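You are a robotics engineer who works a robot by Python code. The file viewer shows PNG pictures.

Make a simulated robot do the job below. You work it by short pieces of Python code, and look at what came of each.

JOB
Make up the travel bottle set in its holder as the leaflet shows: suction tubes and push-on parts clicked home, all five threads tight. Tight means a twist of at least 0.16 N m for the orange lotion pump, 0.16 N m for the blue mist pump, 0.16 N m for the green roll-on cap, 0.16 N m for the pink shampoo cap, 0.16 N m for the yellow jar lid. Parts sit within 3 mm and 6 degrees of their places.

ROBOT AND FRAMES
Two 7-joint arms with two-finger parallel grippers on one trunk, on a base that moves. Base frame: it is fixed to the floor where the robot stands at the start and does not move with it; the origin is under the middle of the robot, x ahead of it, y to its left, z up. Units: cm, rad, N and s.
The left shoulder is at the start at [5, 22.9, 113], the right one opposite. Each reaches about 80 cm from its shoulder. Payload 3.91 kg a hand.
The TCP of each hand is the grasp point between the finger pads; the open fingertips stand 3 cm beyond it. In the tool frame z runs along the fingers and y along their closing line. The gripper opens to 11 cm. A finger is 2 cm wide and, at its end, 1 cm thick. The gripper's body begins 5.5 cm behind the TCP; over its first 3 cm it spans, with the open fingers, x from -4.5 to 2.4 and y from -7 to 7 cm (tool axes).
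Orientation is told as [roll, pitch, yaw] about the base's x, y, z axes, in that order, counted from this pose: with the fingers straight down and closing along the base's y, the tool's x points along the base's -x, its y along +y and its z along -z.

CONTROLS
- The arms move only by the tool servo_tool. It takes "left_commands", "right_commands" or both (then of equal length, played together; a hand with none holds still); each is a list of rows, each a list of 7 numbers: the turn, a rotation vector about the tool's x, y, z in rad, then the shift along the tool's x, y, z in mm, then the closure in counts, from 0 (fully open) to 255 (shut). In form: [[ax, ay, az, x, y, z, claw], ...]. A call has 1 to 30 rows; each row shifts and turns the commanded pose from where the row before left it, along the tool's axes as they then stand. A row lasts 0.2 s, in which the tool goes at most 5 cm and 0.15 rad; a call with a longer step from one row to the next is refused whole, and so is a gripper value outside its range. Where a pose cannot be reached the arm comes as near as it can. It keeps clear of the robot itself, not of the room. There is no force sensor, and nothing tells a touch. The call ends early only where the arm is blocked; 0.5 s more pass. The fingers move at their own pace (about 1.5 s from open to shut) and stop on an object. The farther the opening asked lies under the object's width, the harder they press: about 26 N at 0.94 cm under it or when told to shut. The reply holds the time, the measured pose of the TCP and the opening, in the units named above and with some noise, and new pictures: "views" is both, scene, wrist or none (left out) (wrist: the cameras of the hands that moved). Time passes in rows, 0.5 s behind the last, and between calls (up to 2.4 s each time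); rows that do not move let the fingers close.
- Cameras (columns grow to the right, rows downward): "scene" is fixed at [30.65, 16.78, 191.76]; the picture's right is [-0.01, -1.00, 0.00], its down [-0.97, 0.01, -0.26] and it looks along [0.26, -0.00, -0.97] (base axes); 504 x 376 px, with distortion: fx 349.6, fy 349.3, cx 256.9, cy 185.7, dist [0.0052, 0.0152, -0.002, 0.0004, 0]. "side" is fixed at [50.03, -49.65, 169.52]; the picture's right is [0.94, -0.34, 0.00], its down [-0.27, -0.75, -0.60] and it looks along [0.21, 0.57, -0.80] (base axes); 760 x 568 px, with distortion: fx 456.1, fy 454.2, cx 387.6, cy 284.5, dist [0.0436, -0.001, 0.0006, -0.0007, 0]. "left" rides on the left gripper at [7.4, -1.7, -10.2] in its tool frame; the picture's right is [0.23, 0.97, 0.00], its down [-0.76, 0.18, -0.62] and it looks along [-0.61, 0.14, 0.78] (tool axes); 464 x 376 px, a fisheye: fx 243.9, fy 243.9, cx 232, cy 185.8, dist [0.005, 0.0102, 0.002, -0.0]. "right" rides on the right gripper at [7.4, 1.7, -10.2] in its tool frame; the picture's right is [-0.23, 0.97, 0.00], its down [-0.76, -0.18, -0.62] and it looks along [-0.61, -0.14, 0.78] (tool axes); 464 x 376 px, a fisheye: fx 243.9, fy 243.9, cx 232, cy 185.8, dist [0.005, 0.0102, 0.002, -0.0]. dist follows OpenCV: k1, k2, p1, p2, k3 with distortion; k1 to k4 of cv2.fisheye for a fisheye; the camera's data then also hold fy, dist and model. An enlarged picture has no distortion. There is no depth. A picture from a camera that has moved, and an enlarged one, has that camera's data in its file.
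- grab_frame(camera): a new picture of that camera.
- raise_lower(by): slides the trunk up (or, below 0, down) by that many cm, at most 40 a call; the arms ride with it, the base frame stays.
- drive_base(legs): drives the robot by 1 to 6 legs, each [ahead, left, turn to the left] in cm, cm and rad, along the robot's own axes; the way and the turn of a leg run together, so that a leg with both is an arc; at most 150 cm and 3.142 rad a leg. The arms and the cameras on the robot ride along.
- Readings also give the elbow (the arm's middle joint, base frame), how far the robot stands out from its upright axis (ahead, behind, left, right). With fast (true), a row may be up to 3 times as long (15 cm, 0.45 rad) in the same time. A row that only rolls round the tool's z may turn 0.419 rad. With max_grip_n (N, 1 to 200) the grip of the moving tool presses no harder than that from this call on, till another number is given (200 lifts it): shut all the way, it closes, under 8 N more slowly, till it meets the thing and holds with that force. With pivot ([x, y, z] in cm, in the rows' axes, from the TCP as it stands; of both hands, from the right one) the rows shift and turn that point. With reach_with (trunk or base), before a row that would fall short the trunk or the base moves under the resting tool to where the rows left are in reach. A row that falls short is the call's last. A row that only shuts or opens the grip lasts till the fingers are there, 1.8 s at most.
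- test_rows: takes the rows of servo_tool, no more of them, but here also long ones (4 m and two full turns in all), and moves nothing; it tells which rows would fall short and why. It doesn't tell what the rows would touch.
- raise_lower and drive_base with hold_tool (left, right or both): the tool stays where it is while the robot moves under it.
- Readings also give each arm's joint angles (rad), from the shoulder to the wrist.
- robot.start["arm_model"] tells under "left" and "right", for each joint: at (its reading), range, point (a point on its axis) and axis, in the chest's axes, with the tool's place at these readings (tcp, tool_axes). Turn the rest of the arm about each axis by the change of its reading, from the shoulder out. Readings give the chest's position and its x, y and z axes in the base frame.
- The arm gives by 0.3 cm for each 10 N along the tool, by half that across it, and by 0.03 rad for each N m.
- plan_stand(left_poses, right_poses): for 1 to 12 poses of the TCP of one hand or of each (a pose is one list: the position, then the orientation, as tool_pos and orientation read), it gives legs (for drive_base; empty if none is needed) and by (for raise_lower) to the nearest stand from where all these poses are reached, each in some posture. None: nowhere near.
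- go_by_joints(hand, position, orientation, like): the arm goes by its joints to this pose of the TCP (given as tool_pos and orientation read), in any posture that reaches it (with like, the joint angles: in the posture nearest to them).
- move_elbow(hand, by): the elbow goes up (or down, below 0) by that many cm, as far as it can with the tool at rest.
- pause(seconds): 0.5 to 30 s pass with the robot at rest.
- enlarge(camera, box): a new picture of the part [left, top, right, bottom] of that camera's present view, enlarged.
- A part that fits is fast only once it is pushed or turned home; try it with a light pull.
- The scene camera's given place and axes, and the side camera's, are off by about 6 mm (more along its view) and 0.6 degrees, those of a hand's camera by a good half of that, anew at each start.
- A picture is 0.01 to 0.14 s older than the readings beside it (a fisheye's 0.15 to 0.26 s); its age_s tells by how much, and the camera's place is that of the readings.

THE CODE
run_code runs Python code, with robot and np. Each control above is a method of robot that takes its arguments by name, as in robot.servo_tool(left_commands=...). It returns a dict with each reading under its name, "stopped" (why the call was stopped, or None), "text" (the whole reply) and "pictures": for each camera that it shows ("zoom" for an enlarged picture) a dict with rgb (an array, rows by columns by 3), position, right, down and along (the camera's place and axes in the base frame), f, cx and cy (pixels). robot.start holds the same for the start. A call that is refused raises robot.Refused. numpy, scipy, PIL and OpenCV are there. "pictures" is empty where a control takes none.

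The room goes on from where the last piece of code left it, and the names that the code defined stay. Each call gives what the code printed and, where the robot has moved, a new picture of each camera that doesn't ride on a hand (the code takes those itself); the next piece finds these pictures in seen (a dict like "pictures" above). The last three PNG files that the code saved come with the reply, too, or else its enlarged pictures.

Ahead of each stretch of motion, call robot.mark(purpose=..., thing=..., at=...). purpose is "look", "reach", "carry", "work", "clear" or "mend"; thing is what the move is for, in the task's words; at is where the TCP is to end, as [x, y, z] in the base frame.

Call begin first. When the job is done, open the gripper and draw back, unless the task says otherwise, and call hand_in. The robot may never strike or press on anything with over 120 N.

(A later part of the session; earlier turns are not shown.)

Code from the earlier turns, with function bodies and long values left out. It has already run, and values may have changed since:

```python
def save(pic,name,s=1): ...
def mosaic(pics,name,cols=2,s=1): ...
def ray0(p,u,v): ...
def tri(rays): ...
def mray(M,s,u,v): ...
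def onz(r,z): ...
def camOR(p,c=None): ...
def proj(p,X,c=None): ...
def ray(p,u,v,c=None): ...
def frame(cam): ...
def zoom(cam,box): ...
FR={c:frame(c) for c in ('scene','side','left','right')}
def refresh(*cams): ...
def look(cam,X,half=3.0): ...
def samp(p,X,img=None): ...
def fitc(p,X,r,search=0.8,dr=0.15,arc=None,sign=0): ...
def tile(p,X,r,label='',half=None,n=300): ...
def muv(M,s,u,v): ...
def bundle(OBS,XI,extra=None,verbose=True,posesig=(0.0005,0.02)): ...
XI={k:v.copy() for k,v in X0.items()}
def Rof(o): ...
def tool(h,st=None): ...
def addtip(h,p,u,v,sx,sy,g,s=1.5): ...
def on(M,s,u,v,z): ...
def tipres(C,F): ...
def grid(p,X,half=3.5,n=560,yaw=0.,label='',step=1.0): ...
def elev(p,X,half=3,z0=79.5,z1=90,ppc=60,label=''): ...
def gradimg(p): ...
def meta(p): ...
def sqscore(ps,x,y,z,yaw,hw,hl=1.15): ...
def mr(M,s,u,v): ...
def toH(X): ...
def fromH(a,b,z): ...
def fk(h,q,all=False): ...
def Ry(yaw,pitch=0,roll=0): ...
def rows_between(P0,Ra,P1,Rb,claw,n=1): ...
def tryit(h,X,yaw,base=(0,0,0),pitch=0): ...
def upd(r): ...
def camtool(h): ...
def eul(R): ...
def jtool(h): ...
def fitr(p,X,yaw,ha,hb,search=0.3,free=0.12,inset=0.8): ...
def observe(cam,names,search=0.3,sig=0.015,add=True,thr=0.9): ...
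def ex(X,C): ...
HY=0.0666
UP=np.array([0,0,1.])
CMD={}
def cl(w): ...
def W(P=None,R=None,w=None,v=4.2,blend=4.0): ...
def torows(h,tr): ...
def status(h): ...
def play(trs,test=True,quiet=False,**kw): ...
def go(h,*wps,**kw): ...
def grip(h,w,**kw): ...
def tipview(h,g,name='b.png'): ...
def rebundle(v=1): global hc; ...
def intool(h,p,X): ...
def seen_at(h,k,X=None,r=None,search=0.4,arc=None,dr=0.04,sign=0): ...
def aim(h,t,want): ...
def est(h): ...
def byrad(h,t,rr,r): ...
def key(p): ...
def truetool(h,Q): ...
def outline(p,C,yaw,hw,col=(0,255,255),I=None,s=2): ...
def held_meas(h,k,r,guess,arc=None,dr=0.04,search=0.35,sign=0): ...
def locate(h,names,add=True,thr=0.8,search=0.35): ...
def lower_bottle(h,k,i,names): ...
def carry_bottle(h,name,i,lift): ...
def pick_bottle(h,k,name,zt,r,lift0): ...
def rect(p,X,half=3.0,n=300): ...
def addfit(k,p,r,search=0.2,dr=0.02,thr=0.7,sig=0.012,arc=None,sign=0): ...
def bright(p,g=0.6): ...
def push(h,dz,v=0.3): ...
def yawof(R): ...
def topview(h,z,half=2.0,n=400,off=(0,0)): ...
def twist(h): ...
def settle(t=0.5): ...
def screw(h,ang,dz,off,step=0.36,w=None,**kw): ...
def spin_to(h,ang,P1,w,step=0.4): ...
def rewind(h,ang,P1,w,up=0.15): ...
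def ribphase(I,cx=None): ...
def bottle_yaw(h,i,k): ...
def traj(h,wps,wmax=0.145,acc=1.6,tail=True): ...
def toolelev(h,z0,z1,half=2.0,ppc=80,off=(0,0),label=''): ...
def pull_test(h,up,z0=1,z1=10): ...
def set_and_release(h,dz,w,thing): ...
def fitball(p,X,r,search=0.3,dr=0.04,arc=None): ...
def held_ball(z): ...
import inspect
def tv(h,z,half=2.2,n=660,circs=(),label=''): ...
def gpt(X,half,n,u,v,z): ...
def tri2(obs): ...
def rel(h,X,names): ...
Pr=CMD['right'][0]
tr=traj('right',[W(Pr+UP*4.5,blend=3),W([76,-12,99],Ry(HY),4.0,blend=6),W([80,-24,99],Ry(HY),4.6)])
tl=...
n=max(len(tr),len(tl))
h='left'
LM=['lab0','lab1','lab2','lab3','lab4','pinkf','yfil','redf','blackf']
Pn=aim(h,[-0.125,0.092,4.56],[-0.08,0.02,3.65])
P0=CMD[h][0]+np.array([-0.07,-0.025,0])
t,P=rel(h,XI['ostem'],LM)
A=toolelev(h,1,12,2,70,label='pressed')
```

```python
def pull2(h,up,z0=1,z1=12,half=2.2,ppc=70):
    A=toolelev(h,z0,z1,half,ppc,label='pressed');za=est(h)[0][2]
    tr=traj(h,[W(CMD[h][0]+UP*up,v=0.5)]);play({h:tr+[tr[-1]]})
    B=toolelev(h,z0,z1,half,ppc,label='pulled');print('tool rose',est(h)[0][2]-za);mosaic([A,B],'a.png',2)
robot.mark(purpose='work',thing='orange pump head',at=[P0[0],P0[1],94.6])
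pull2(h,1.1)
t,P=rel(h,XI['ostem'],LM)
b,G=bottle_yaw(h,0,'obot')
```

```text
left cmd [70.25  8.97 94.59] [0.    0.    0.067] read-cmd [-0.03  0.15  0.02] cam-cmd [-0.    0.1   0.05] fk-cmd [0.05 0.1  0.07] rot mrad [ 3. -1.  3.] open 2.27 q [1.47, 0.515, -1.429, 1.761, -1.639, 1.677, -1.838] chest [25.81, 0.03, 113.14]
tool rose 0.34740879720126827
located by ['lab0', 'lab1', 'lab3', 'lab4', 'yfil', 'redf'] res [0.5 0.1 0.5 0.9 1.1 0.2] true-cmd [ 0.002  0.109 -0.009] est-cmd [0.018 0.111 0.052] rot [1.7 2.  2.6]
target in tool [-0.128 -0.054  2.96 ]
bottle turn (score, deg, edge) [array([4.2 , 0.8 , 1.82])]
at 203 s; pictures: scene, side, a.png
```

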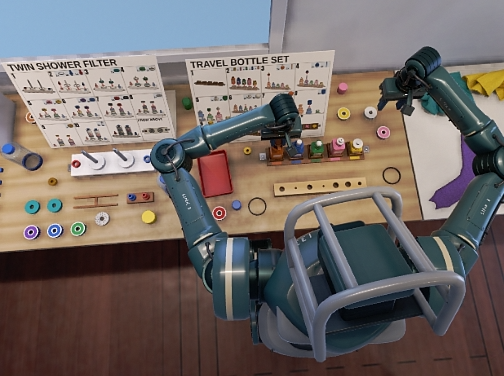

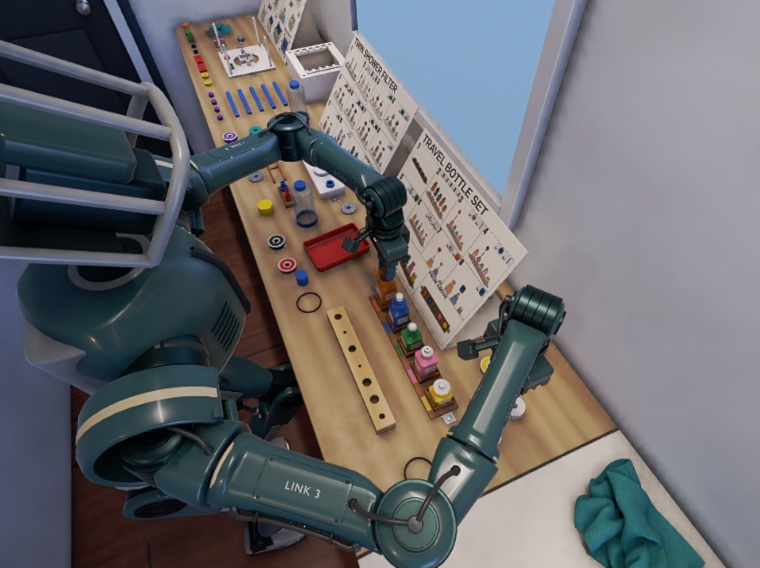

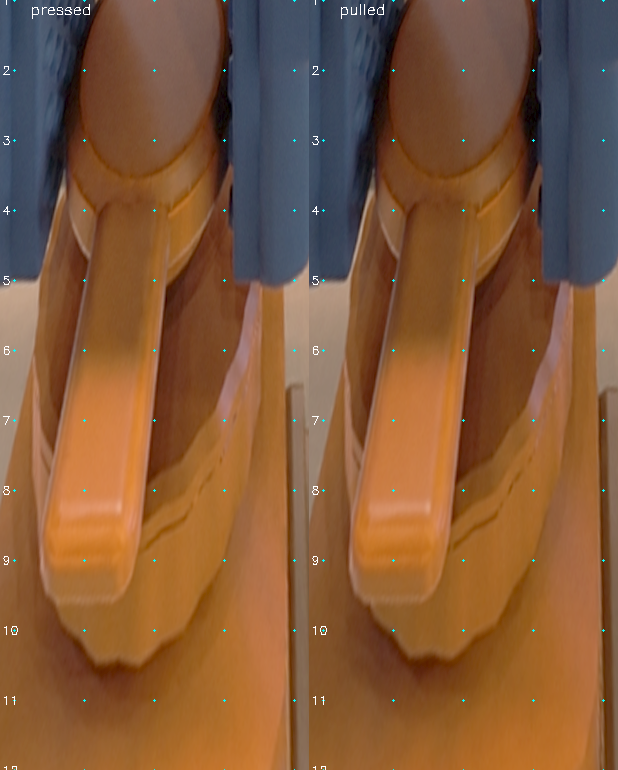

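```python
Xc=XI['bcap'];print(Xc)
p=look('side',Xc,2.5);Y,rr,inl,_=fitc(p,np.array([Xc[0],Xc[1],82.8]),1.35,0.6,0.12);print(Y,rr,inl);T0=tile(p,Y,rr,'side',None,300)
set_and_release(h,0.38,3.9,'orange pump head')
robot.mark(purpose='reach',thing='blue overcap',at=[Y[0],Y[1],84.0])
Pl=CMD[h][0]
go(h,W(Pl+UP*4.0,blend=2.5),W([60,17,96],Ry(0.15),4.3,blend=6),W([Y[0],Y[1]-0.08,90],Ry(0.2),4.3,blend=2),W([Y[0],Y[1]-0.08,87.0],Ry(0.2),4.3,v=2))
Yc,tc,T1=seen_at(h,'bcap',Y,1.3,search=0.5,dr=0.12)
mosaic([T0,T1,toolelev(h,1,11,2.5,50),tv(h,tc[2],2.2,500,[(0,0,1.41)])],'a.png',4)
```

```text
[53.021 22.108 82.749]
[52.994 22.069 82.8  ] 1.4115157036462396 0.9375
opening 3.86
left cmd [52.99 21.99 87.  ] [0.  0.  0.2] read-cmd [0.01 0.21 0.03] cam-cmd [-0.07  0.2  -0.18] fk-cmd [-0.04  0.19  0.03] rot mrad [-0.  1. -4.] open 4.29 q [1.262, 1.169, -1.559, 2.491, -1.861, 1.503, -1.618] chest [25.75, 0.03, 112.87]
bcap world [52.74  22.135 82.8  ] tool [ 0.187 -0.017  4.017] r 1.387 inl 0.98
at 207 s; pictures: scene, side, a.png
```

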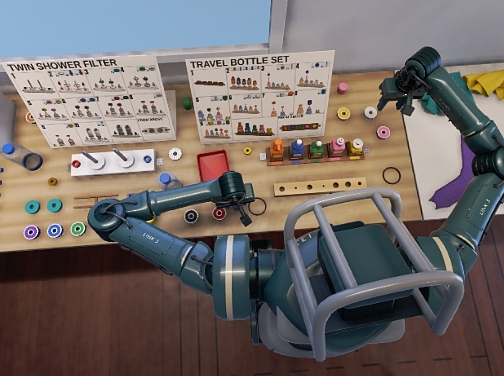

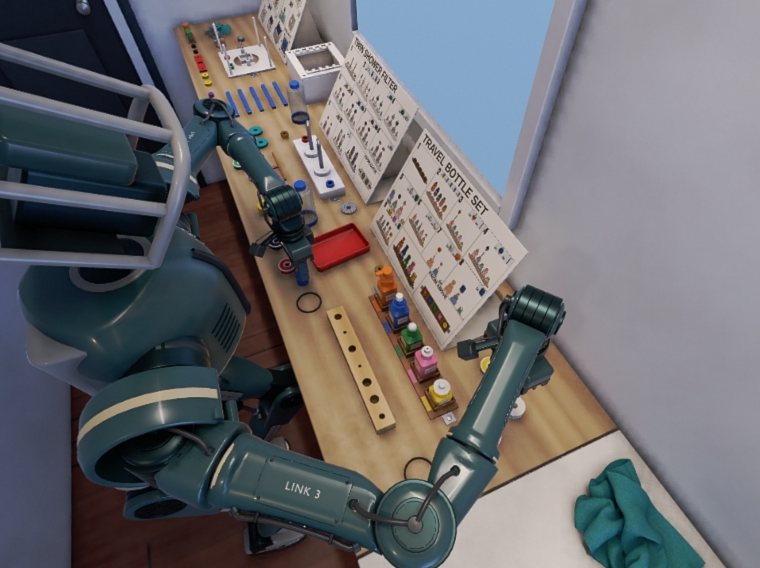

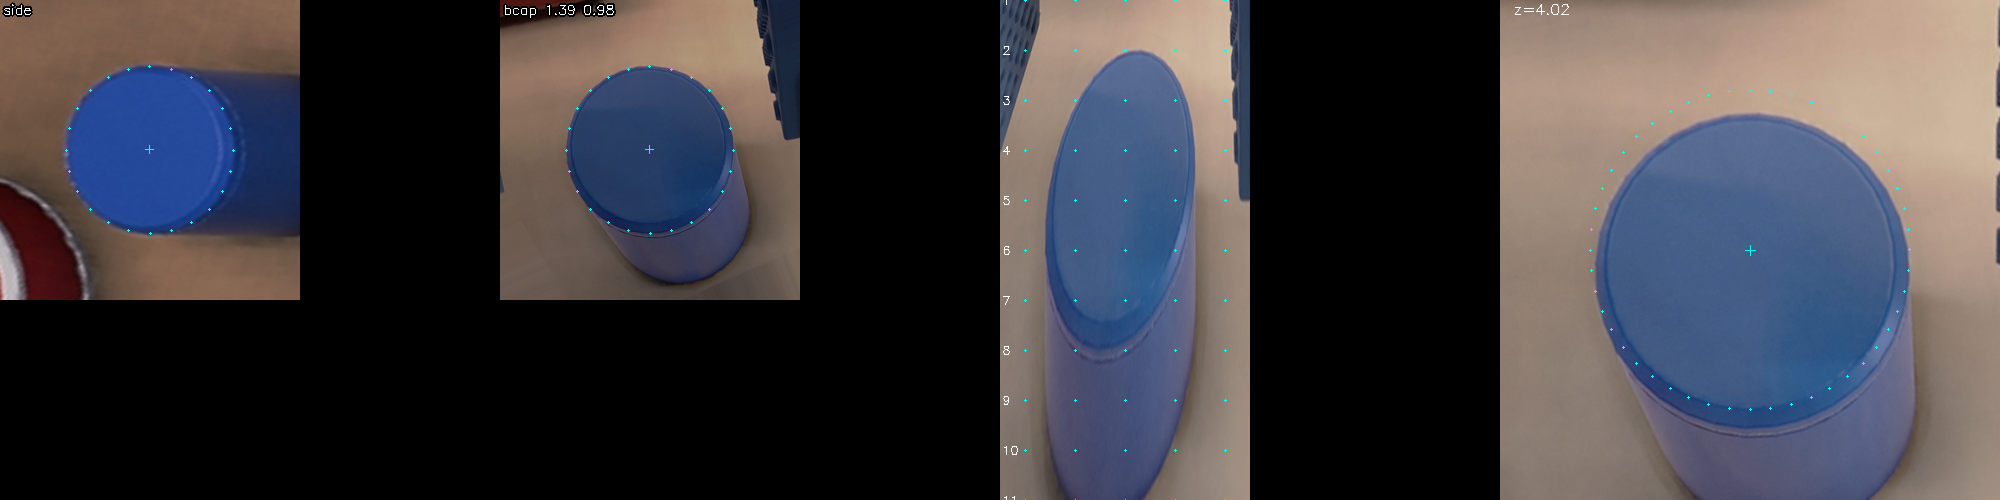

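```python
Pn=aim(h,[0.06,0.01,4.28],[0,0,1.3])
go(h,W(Pn,v=1.6));grip(h,1.75)
Pt=est(h)[0];zb=Pt[2]-79.85;print('bottom in tool',zb)
T=[]
t,tb,I=held_meas(h,'cap top',1.27,[0,0,zb-2.97],search=0.25,dr=0.05);T.append(I)
t,tb,I=held_meas(h,'cap bottom',1.41,[0,0,zb],arc=(135,250),search=0.25,dr=0.02);T.append(I)
mosaic([tv(h,zb,2.2,500,[(0,0,1.41)]),tv(h,zb-2.85,2.2,500,[(0,0,1.41)])]+T,'a.png',4)
```

```text
left cmd [52.93 21.99 84.02] [0.  0.  0.2] read-cmd [ 0.03 -0.05  0.17] cam-cmd [ 0.01  0.03 -0.09] fk-cmd [-0.12  0.04  0.02] rot mrad [-0.  1. -4.] open 4.29 q [1.187, 1.148, -1.607, 2.457, -1.97, 1.454, -1.613] chest [25.75, 0.03, 112.87]
left cmd [52.93 21.99 84.02] [0.  0.  0.2] read-cmd [-0.07 -0.11  0.03] cam-cmd [-0.04  0.03  0.01] fk-cmd [-0.11  0.07  0.02] rot mrad [1. 0. 2.] open 2.76 q [1.187, 1.15, -1.607, 2.457, -1.97, 1.452, -1.609] chest [25.75, 0.03, 112.87]
bottom in tool 4.18944431159801
cap top in hand [-0.186  0.017  1.219] by radius [-0.01  -0.025  0.951] r 1.302 inl 0.79
cap bottom in hand [-0.184  0.004  4.189] by radius [-0.085 -0.019  3.997] r 1.430 inl 1.00
at 209 s; pictures: scene, side, a.png
```

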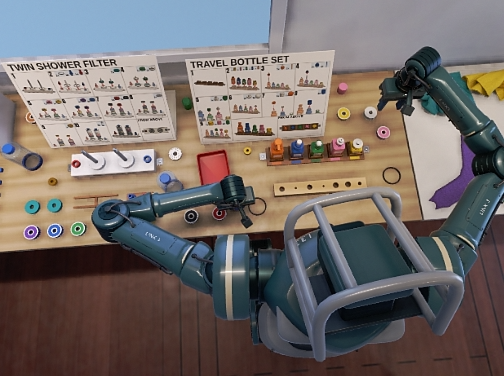

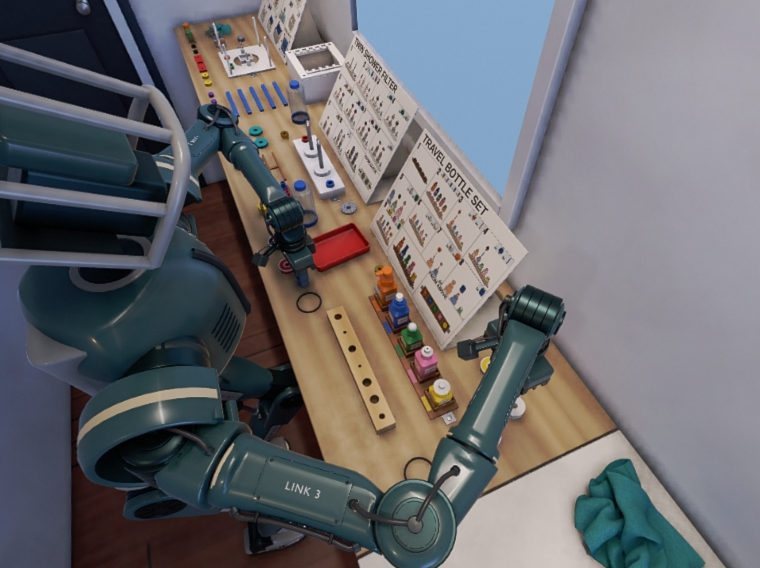

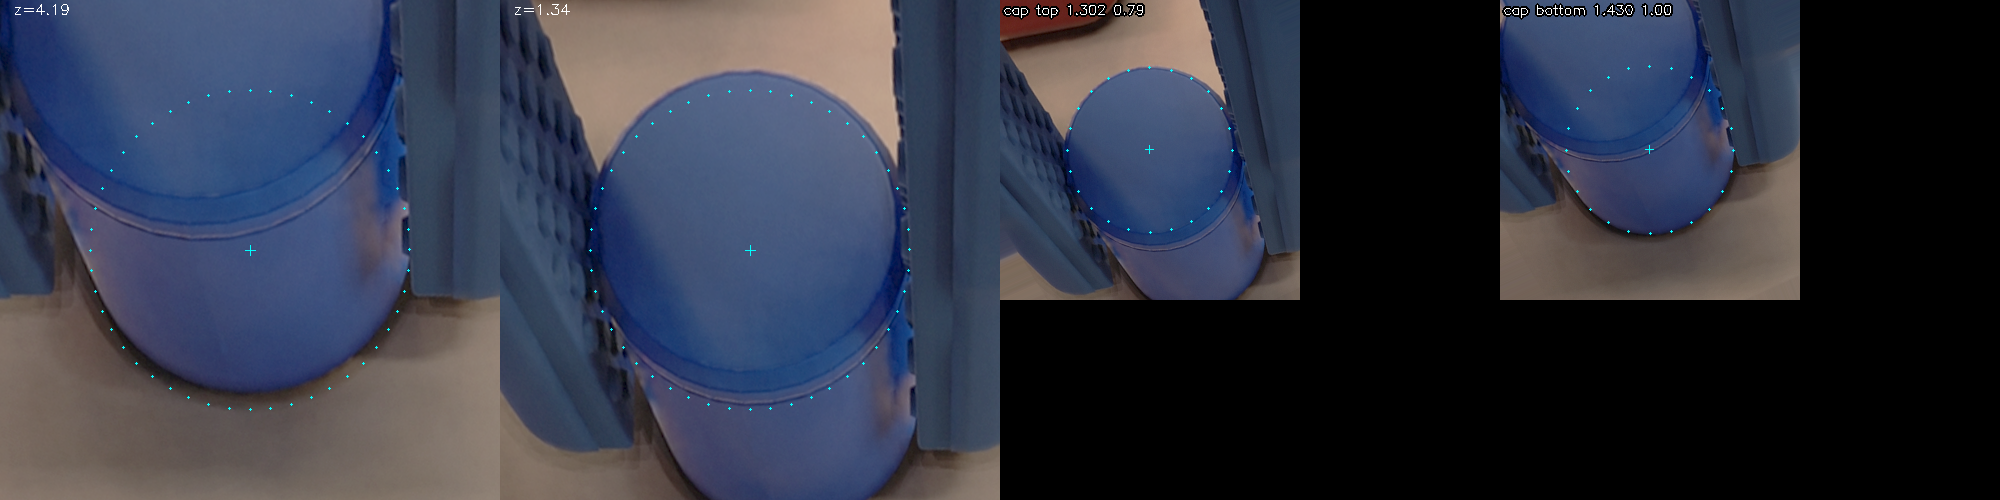

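```python
T=[];ob=[]
X=XI['bstem']+[0,0,0.55]
for c in('scene','side'):
    p=look(c,X,2);Y,rr,inl,_=fitc(p,X,0.73,0.3,0.05);print(c,Y,rr,inl);ob.append((p,Y));T.append(tile(p,Y,rr,c,None,300))
Xbt,e=tri2(ob);print(Xbt,e);XI['button_on']=Xbt
robot.mark(purpose='carry',thing='blue overcap',at=[70.7,2.5,93.1])
Pl=CMD[h][0];tgt=np.array([Xbt[0]-0.16-0.03,Xbt[1]-0.08,0])
go(h,W(Pl+UP*7,blend=5),W([63,10,98.5],Ry(0.1),blend=5),W(tgt+[0,0,98.2],Ry(HY),blend=1.5,v=3),W(tgt+[0,0,95.9],Ry(HY),v=1.4))
t,P=rel(h,Xbt,LM)
mosaic(T+[toolelev(h,1,12,2,50),tv(h,t[2]+1.4,2.2,550,[(-0.16,0.01,0.97),(-0.16,0.01,1.54)])],'a.png',4)
```

```text
scene [70.826  2.453 91.15 ] 0.7502438553066657 0.9375
side [70.802  2.538 91.15 ] 0.7558325824981781 0.9583333333333334
[70.778  2.468 91.258] [0.005, 0.005]
left cmd [70.59  2.39 95.9 ] [0.    0.    0.067] read-cmd [0.21 0.19 0.06] cam-cmd [ 0.1   0.03 -0.07] fk-cmd [0.21 0.12 0.05] rot mrad [1. 0. 4.] open 2.76 q [1.511, 0.312, -1.438, 1.621, -1.623, 1.688, -1.772] chest [25.88, 0.04, 113.09]
located by ['lab0', 'lab1', 'lab3', 'lab4', 'pinkf', 'yfil'] res [0.1 0.2 0.2 0.8 0.7 0.7] true-cmd [ 0.13   0.119 -0.036] est-cmd [0.185 0.115 0.023] rot [0.3 0.9 3.4]
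target in tool [-0.061 -0.044  4.606]
at 212 s; pictures: scene, side
```

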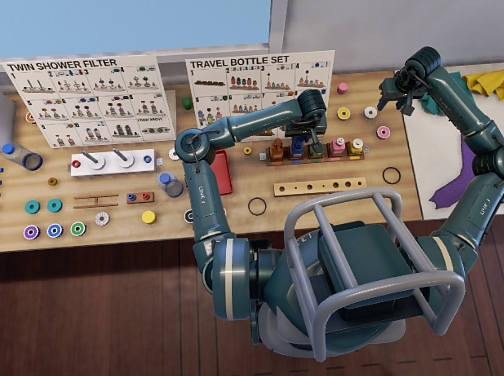

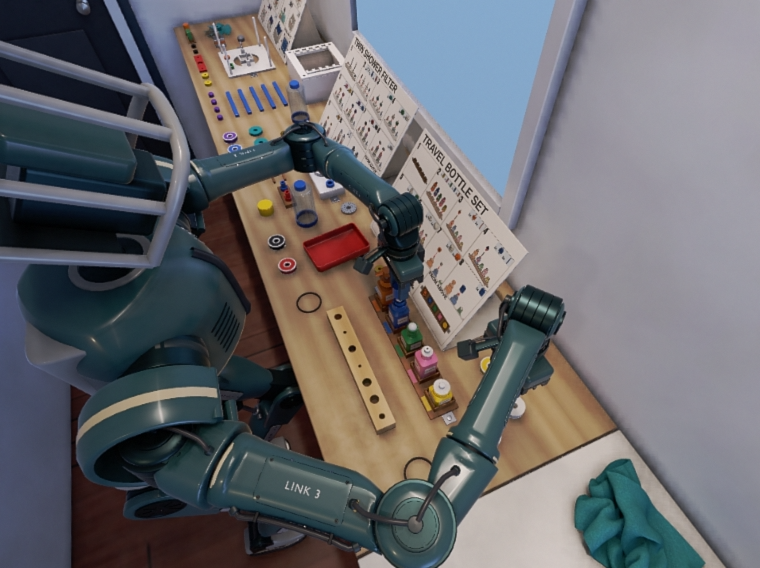

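```python
import os
print(os.getcwd(),[ (f,os.path.getsize(f)) for f in os.listdir('.') if f.endswith('png')])
mosaic([toolelev(h,1,12,2,50),tv(h,t[2]+1.55,2.2,550,[(-0.16,0.01,0.97),(-0.16,0.01,1.54)]),tv(h,4.17,2.2,550,[(-0.16,0.01,1.41)])],'c.png',3)
```

```text
/workdir/runs/start0 [('leaf.png', 288154), ('a.png', 593327), ('c.png', 431847), ('b.png', 315906)]
at 212 s; pictures: c.png
```

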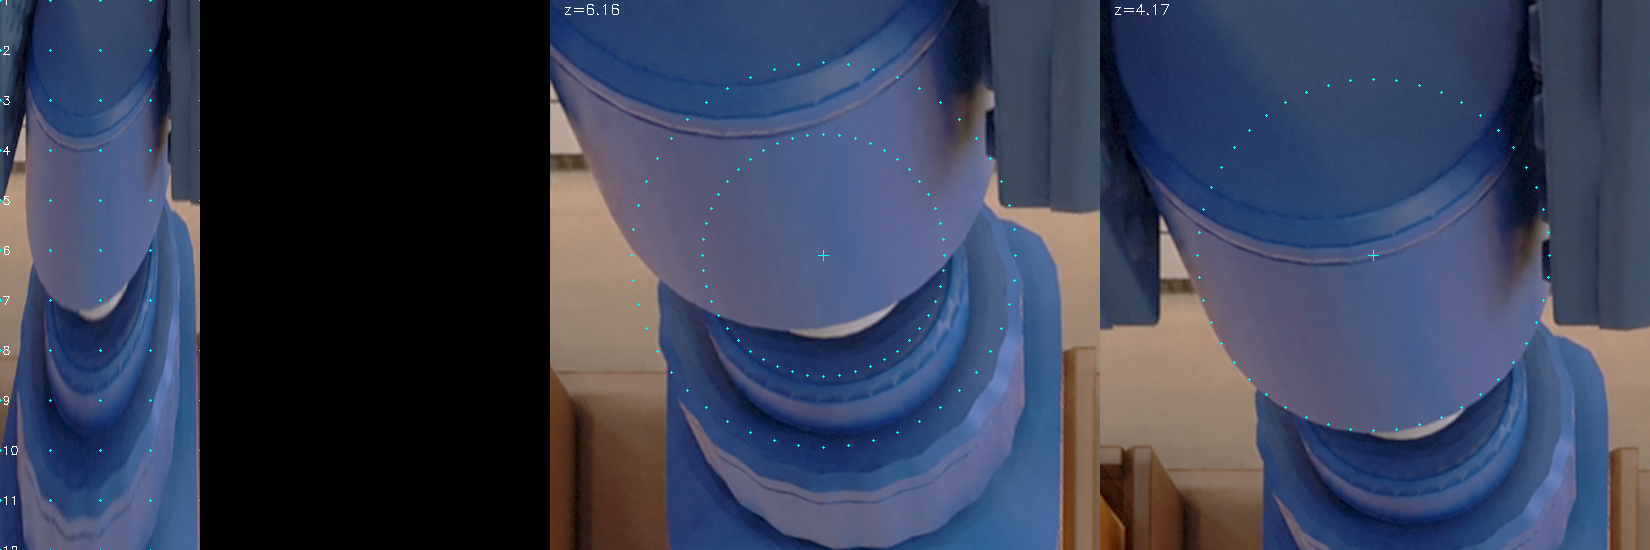

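```python
Pn=aim(h,[-0.09,-0.05,6.16],[-0.16,0.01,4.4])
go(h,W([Pn[0],Pn[1],Pn[2]+1.2],v=0.5,blend=0.1),W(Pn,v=0.6))
t,P=rel(h,Xbt,LM)
mosaic([toolelev(h,1,12,2,50),tv(h,t[2]+1.55+0.7,2.2,550,[(-0.16,0.01,1.08),(-0.16,0.01,1.54)])],'b.png',3)
```

```text
left cmd [70.52  2.32 94.14] [0.    0.    0.067] read-cmd [0.03 0.04 0.04] cam-cmd [ 0.02  0.03 -0.17] fk-cmd [ 0.06  0.07 -0.06] rot mrad [1. 0. 4.] open 2.76 q [1.482, 0.312, -1.461, 1.628, -1.651, 1.66, -1.766] chest [25.88, 0.04, 113.09]
located by ['lab0', 'lab1', 'lab3', 'lab4', 'yfil'] res [0.7 0.3 0.4 0.1 0.5] true-cmd [-0.041  0.068 -0.021] est-cmd [ 0.042  0.049 -0.061] rot [ 0.9 -0.4  3.9]
target in tool [-0.3    0.053  2.861]
at 213 s; pictures: scene, side, b.png
```

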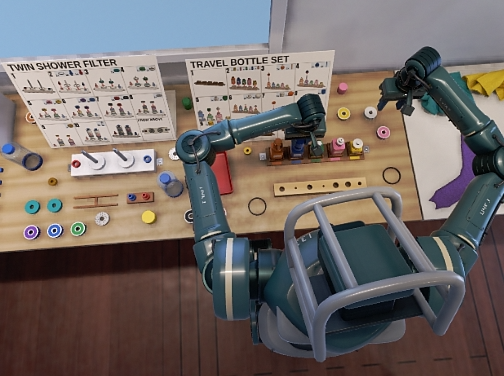

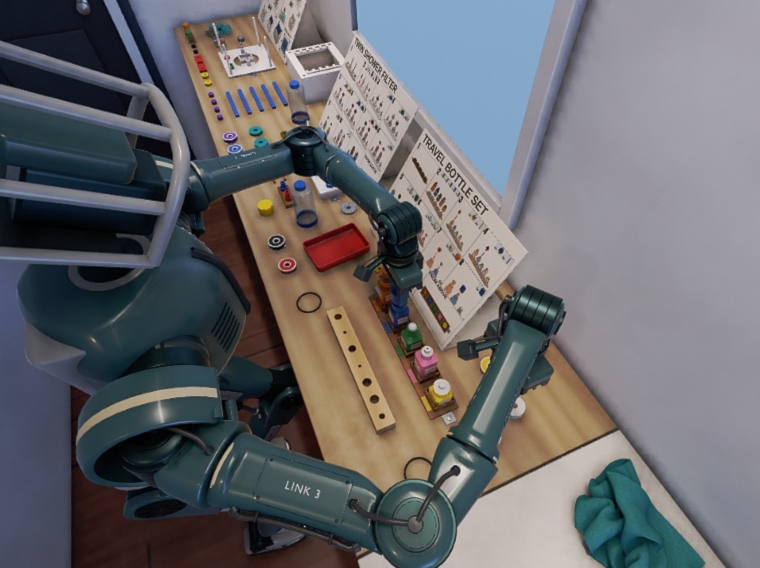

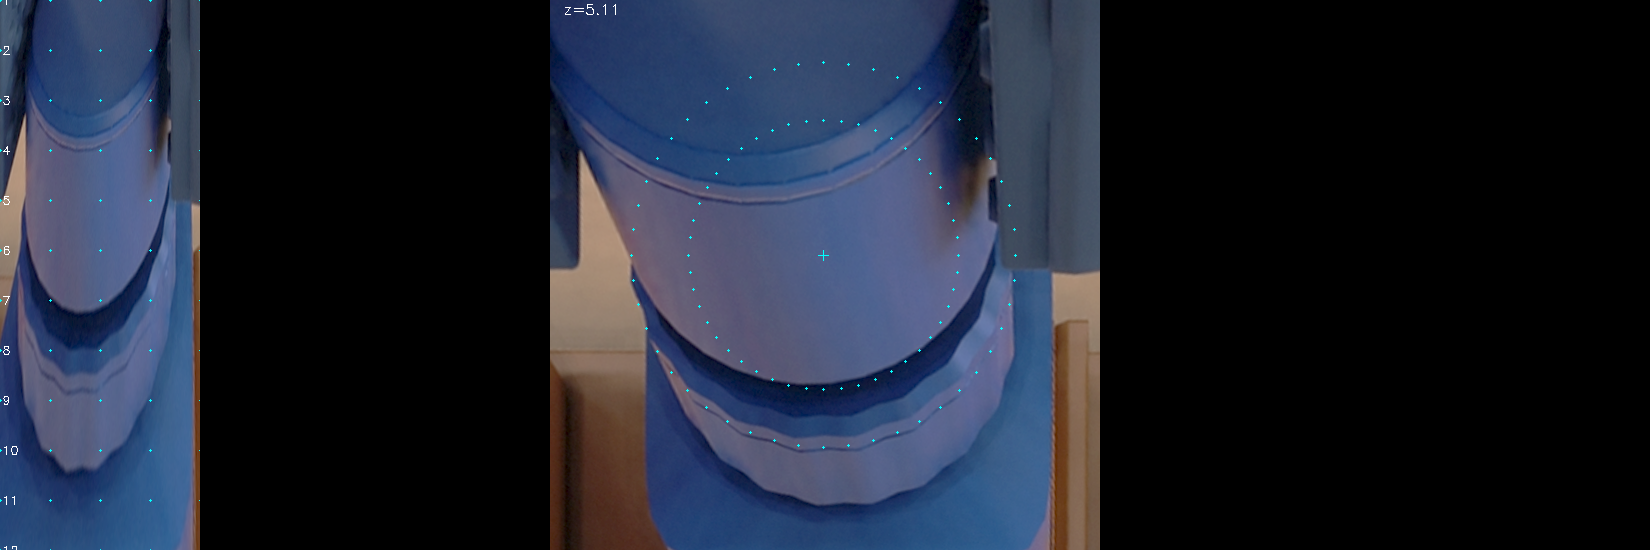

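```python
P0=CMD[h][0]+np.array([0.11,0.035,0])
robot.mark(purpose='work',thing='blue overcap',at=[P0[0],P0[1],93.2])
go(h,W(P0-UP*0.12,v=0.15,blend=0.03),W(P0-UP*1.65,v=0.35))
t,P=rel(h,Xbt,LM)
mosaic([toolelev(h,1,12,2,50),tv(h,t[2]+1.55+0.7,2.2,550,[(-0.16,0.01,1.41),(-0.16,0.01,1.54)]),bright(elev(look('side',Xbt-[0,0,2],3),Xbt,3,85,93,70))],'c.png',3)
```

```text
left cmd [70.63  2.36 92.49] [0.    0.    0.067] read-cmd [0.03 0.04 0.74] cam-cmd [0.04 0.03 0.65] fk-cmd [0.02 0.11 0.84] rot mrad [-2. -4.  4.] open 2.76 q [1.468, 0.316, -1.47, 1.623, -1.667, 1.642, -1.775] chest [25.67, 0.01, 113.15]
located by ['lab0', 'lab1', 'lab3', 'lab4', 'yfil'] res [0.2 0.2 0.6 0.9 1.1] true-cmd [-0.007  0.091  0.657] est-cmd [0.024 0.07  0.764] rot [-0.3 -1.9  4.4]
target in tool [-0.15   0.009  1.889]
at 215 s; pictures: scene, side, c.png
```

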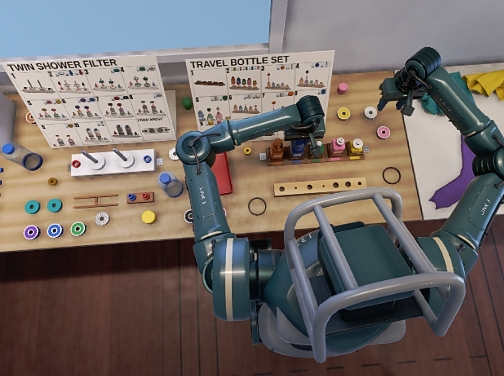

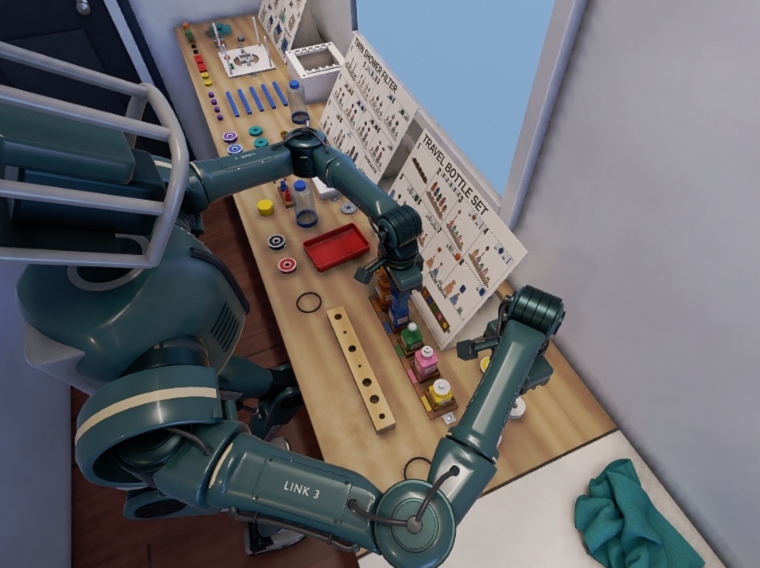

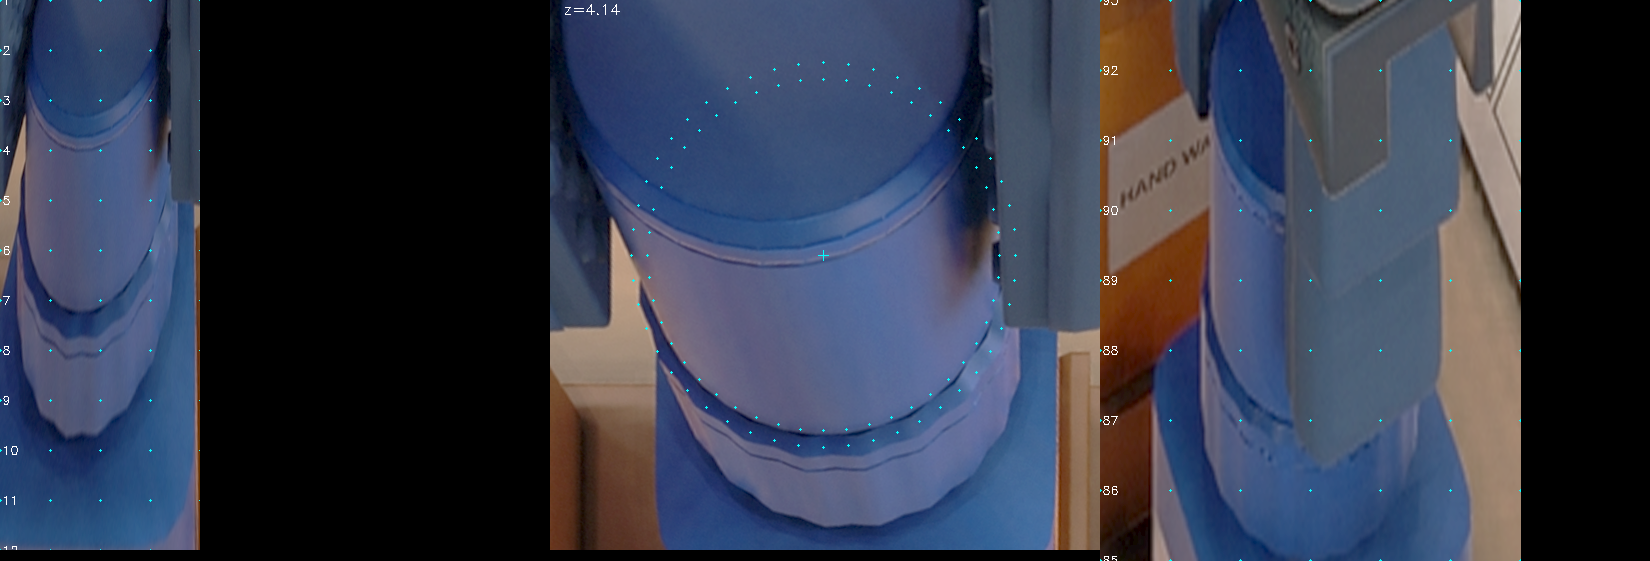

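```python
robot.mark(purpose='work',thing='blue overcap',at=[P0[0],P0[1],93.5])
pull2(h,1.1)
t,P=rel(h,Xbt,LM)
b,G=bottle_yaw(h,1,'bbot')
```

```text
left cmd [70.63  2.36 93.59] [0.    0.    0.067] read-cmd [ 0.06  0.14 -0.06] cam-cmd [ 0.16 -0.03 -0.01] fk-cmd [ 0.01  0.09 -0.04] rot mrad [2. 0. 6.] open 2.76 q [1.475, 0.314, -1.466, 1.623, -1.66, 1.651, -1.773] chest [25.73, 0.01, 113.02]
tool rose 0.29842891283044537
located by ['lab0', 'lab1', 'lab3', 'lab4', 'yfil'] res [0.2 0.6 0.2 0.6 0.4] true-cmd [ 0.019  0.132 -0.121] est-cmd [ 0.057  0.075 -0.037] rot [1.2 0.9 3.4]
target in tool [-0.127 -0.034  2.211]
bottle turn (score, deg, edge) [array([ 8.32, -0.  ,  2.09])]
at 216 s; pictures: scene, side, a.png
```

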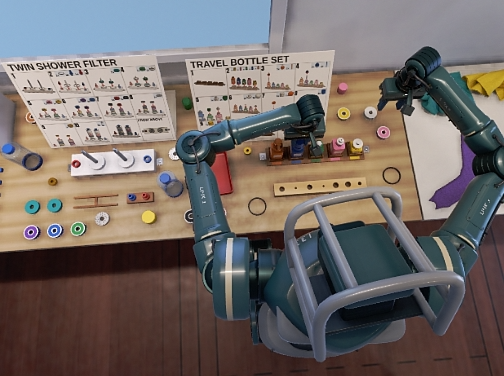

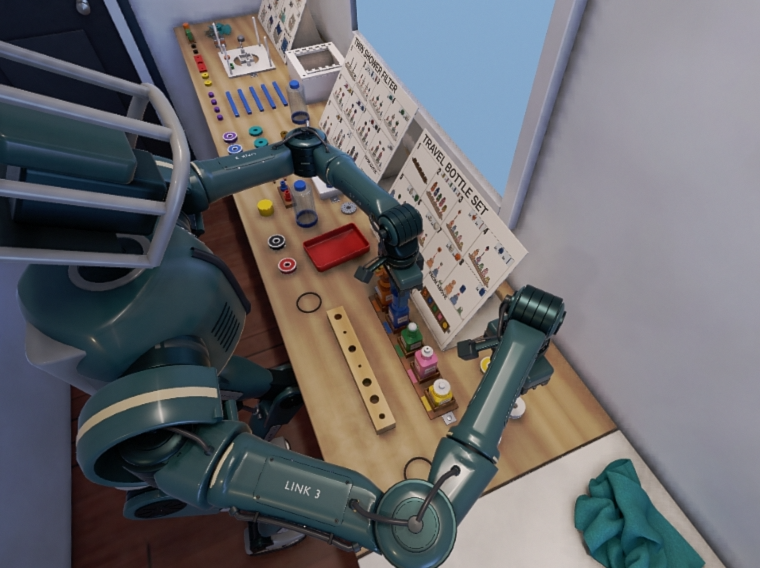

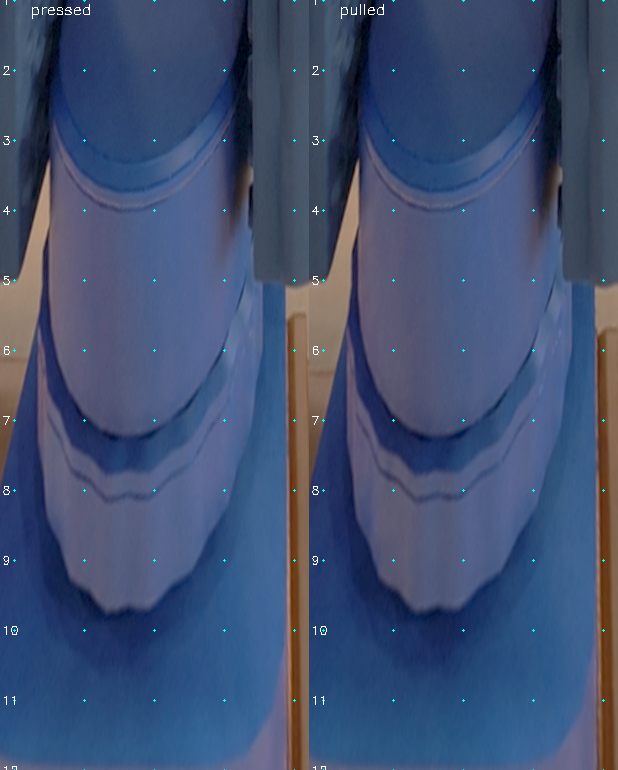

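```python
z1=zoom('side',(345,190,455,320));z2=zoom('side',(450,275,580,405));z3=zoom('scene',(160,45,225,150));z4=zoom('scene',(365,40,455,130))
mosaic([z1,z2,z3,z4],'b.png',2,1.25)
```

```text
at 216 s; pictures: b.png
```

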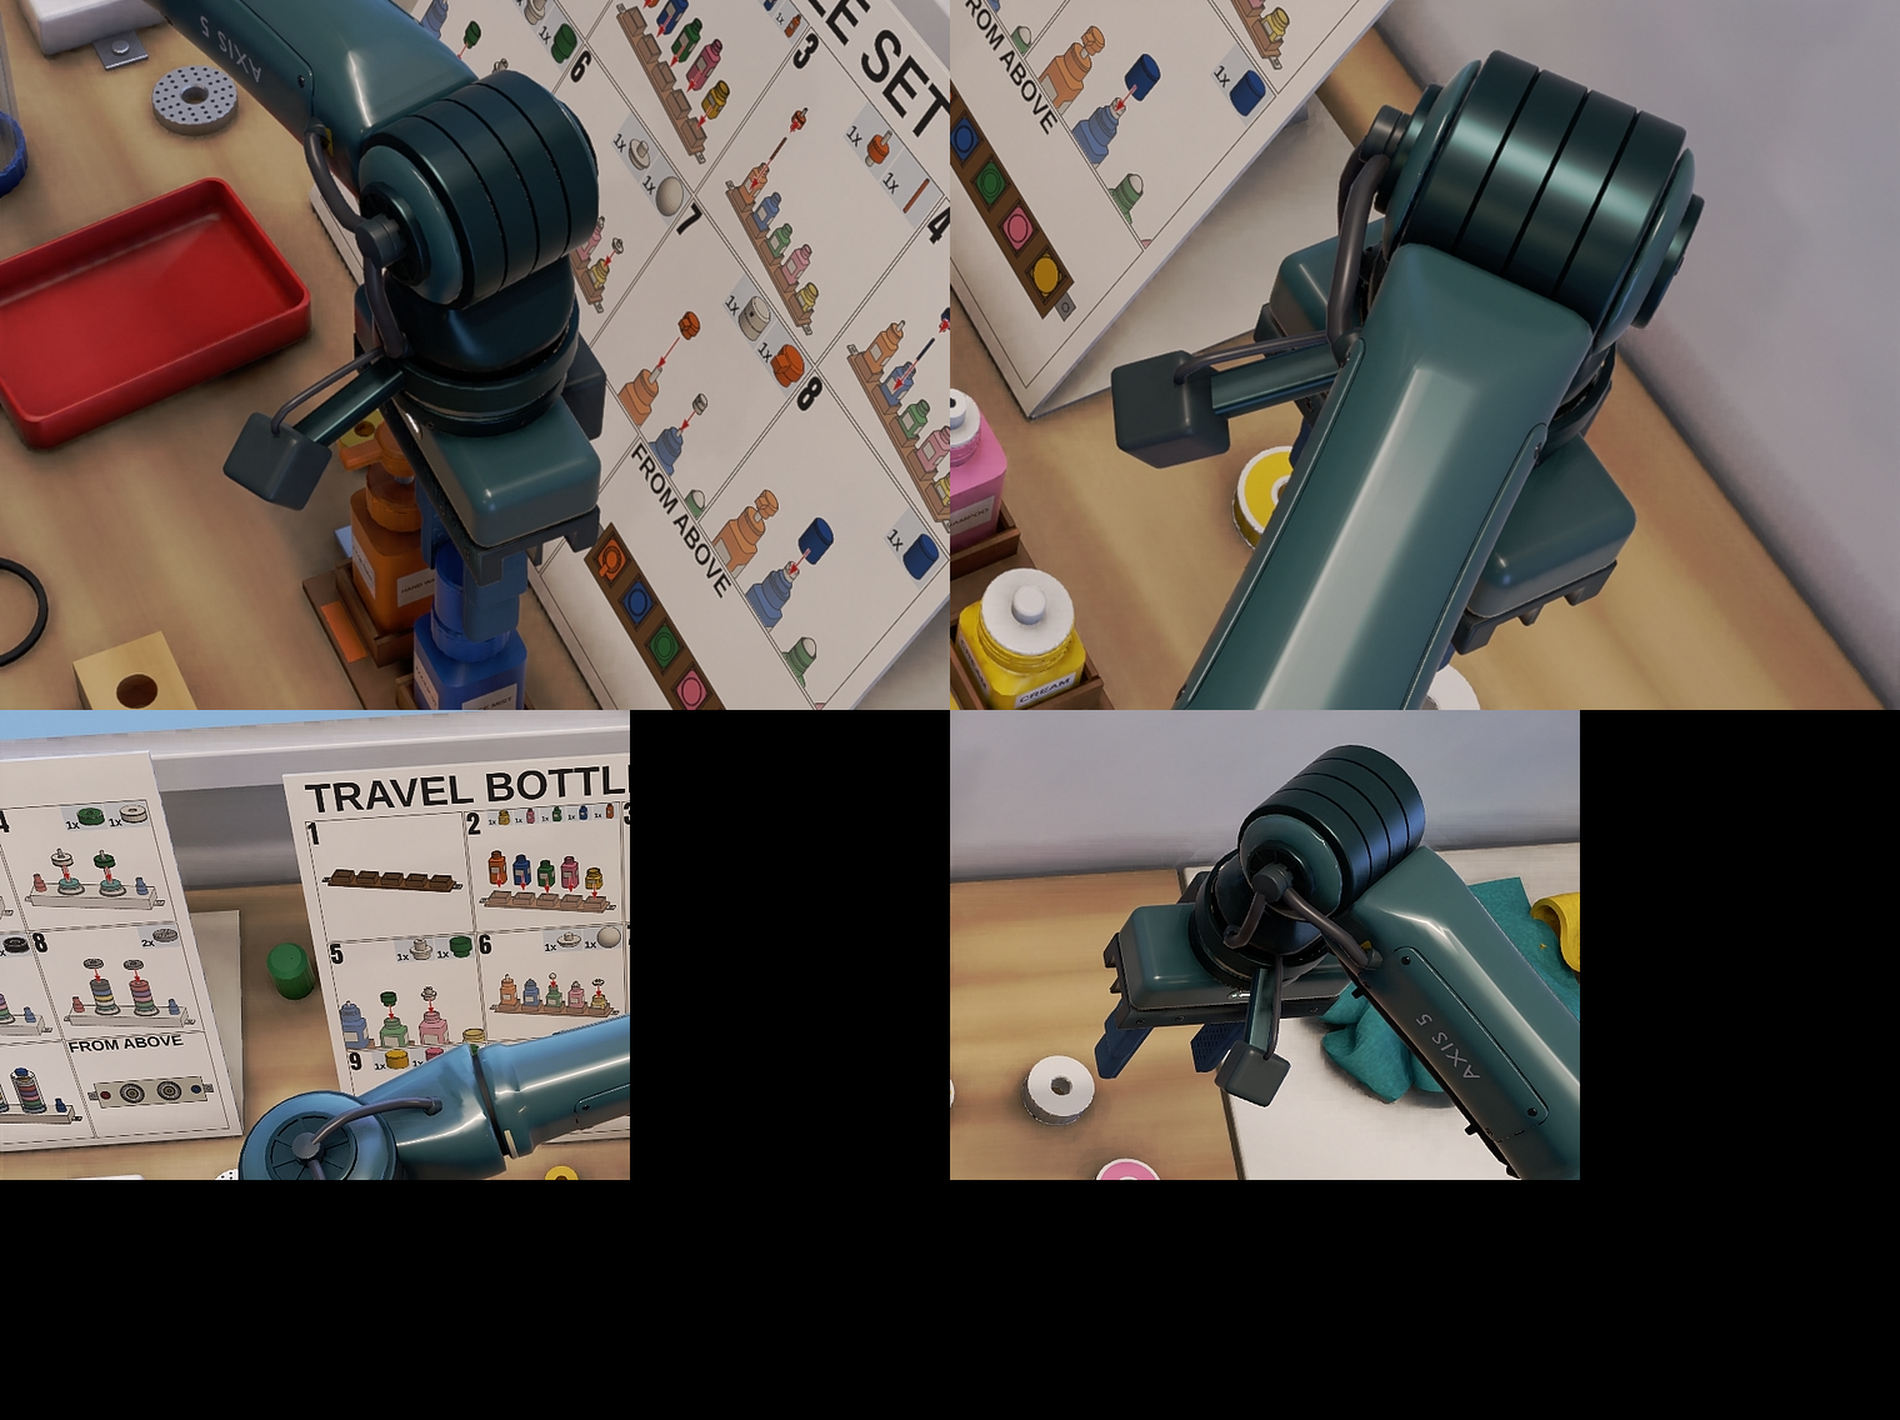

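```python
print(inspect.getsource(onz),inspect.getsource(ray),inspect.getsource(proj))
z1=zoom('side',(130,250,400,568));z2=zoom('scene',(200,170,440,330))
S=seen['scene']
for uv in[(20,252),(120,243),(200,236),(400,217)]: print(uv,onz(FR['scene'],*uv,79.85))
for uv in[(268,290),(330,480),(355,555)]: print(uv,onz(FR['side'],*uv,79.85))
mosaic([z1,z2],'c.png',2,1.2)
for yaw in(0.0,1.0):
    print(robot.plan_stand(right_poses=[[94.7,-14.9,84.0,0,0,yaw],[94.7,-14.9,88.0,0,0,yaw],[71.6,-10.6,92,0,0,yaw]])['text'])
```

```text
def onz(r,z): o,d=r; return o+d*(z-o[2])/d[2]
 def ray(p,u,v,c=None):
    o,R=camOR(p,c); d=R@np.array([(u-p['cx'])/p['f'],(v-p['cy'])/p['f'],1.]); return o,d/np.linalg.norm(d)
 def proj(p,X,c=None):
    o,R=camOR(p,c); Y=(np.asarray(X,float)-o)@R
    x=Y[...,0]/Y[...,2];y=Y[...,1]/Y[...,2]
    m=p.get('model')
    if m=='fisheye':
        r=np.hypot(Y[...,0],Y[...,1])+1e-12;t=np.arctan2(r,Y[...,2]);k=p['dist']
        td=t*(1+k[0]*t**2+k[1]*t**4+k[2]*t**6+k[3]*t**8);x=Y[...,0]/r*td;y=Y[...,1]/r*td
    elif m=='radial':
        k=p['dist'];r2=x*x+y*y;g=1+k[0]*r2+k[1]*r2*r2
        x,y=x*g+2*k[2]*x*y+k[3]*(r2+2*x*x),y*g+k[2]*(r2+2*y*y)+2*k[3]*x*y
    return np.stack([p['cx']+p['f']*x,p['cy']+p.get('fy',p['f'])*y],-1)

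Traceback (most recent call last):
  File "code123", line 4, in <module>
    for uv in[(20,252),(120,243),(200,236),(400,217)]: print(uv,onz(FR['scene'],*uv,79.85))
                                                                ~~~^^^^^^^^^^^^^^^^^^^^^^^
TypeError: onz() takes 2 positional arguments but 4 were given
at 216 s; pictures: 1465_zoom.png, 1466_zoom.png
```

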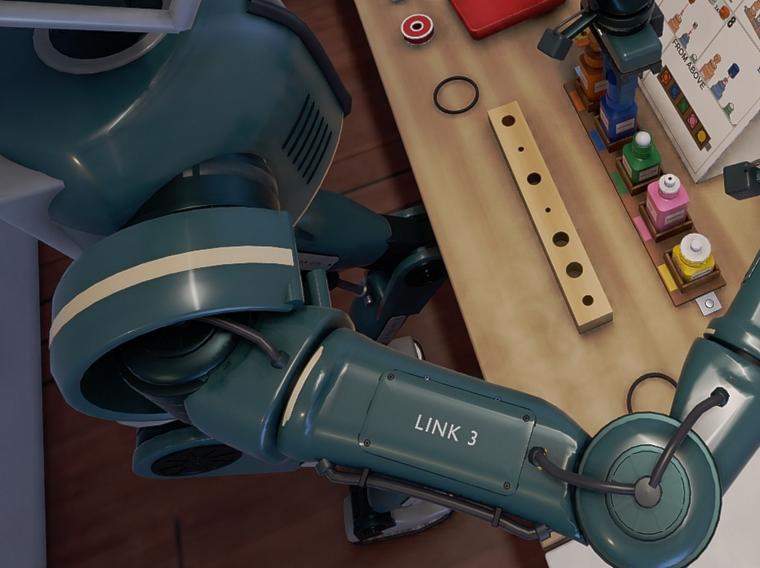

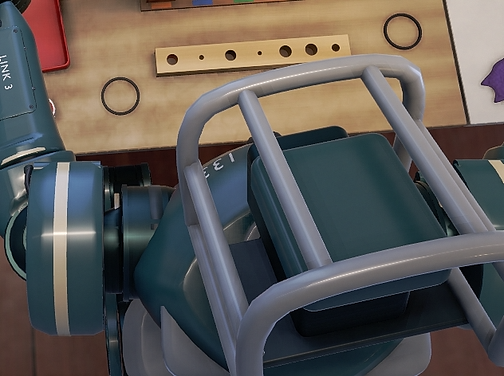

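```python
for pitch in(-0.3,-0.35,-0.42):
    print(pitch,tryit('right',[94.7+1.2*np.sin(pitch),-14.9,84.0],0.1,pitch=pitch))
print('jar',tryit('left',[72.2,-17.3,88.5],0.0))
print('jar',tryit('left',[72.2,-17.3,96],0.0))
print(Ry(0,-0.3)[:,2])
T=[]
for k,r,z in(('pcap',1.5,82.65),('ylid',2.0,82.35)):
    ob=[]
    for c in('scene','side','right'):
        X=np.array([XI[k][0],XI[k][1],z]);p=look(c,X,r+1.2)
        if p is None or (c=='right' and k=='ylid'): continue
        Y,rr,inl,_=fitc(p,X,r,0.6,0.15);print(k,c,Y,rr,inl);T.append(tile(p,Y,rr,k+c,None,300))
        if inl>0.6: ob.append((p,Y))
    if len(ob)>1: print(k,tri2(ob))
mosaic(T,'a.png',5)
```

```text
-0.3 every row is in reach
-0.35 every row is in reach
-0.42 every row is in reach
jar every row is in reach
jar every row is in reach
[ 0.296  0.    -0.955]
pcap scene [ 94.625 -14.824  82.65 ] 1.533689270449903 0.8333333333333334
pcap side [ 95.032 -14.344  82.65 ] 1.348435439892032 0.4479166666666667
pcap right [ 94.88  -14.718  82.65 ] 1.5386063422394807 0.625
pcap (array([ 94.553, -14.786,  82.919]), [0.08, 0.08])
ylid scene [49.381 49.942 82.35 ] 2.041351844619375 0.78125
ylid side [49.365 50.07  82.35 ] 2.0435562196717263 0.875
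ylid (array([49.361, 49.899, 82.497]), [0.005, 0.005])
at 216 s; pictures: scene, side, a.png
```

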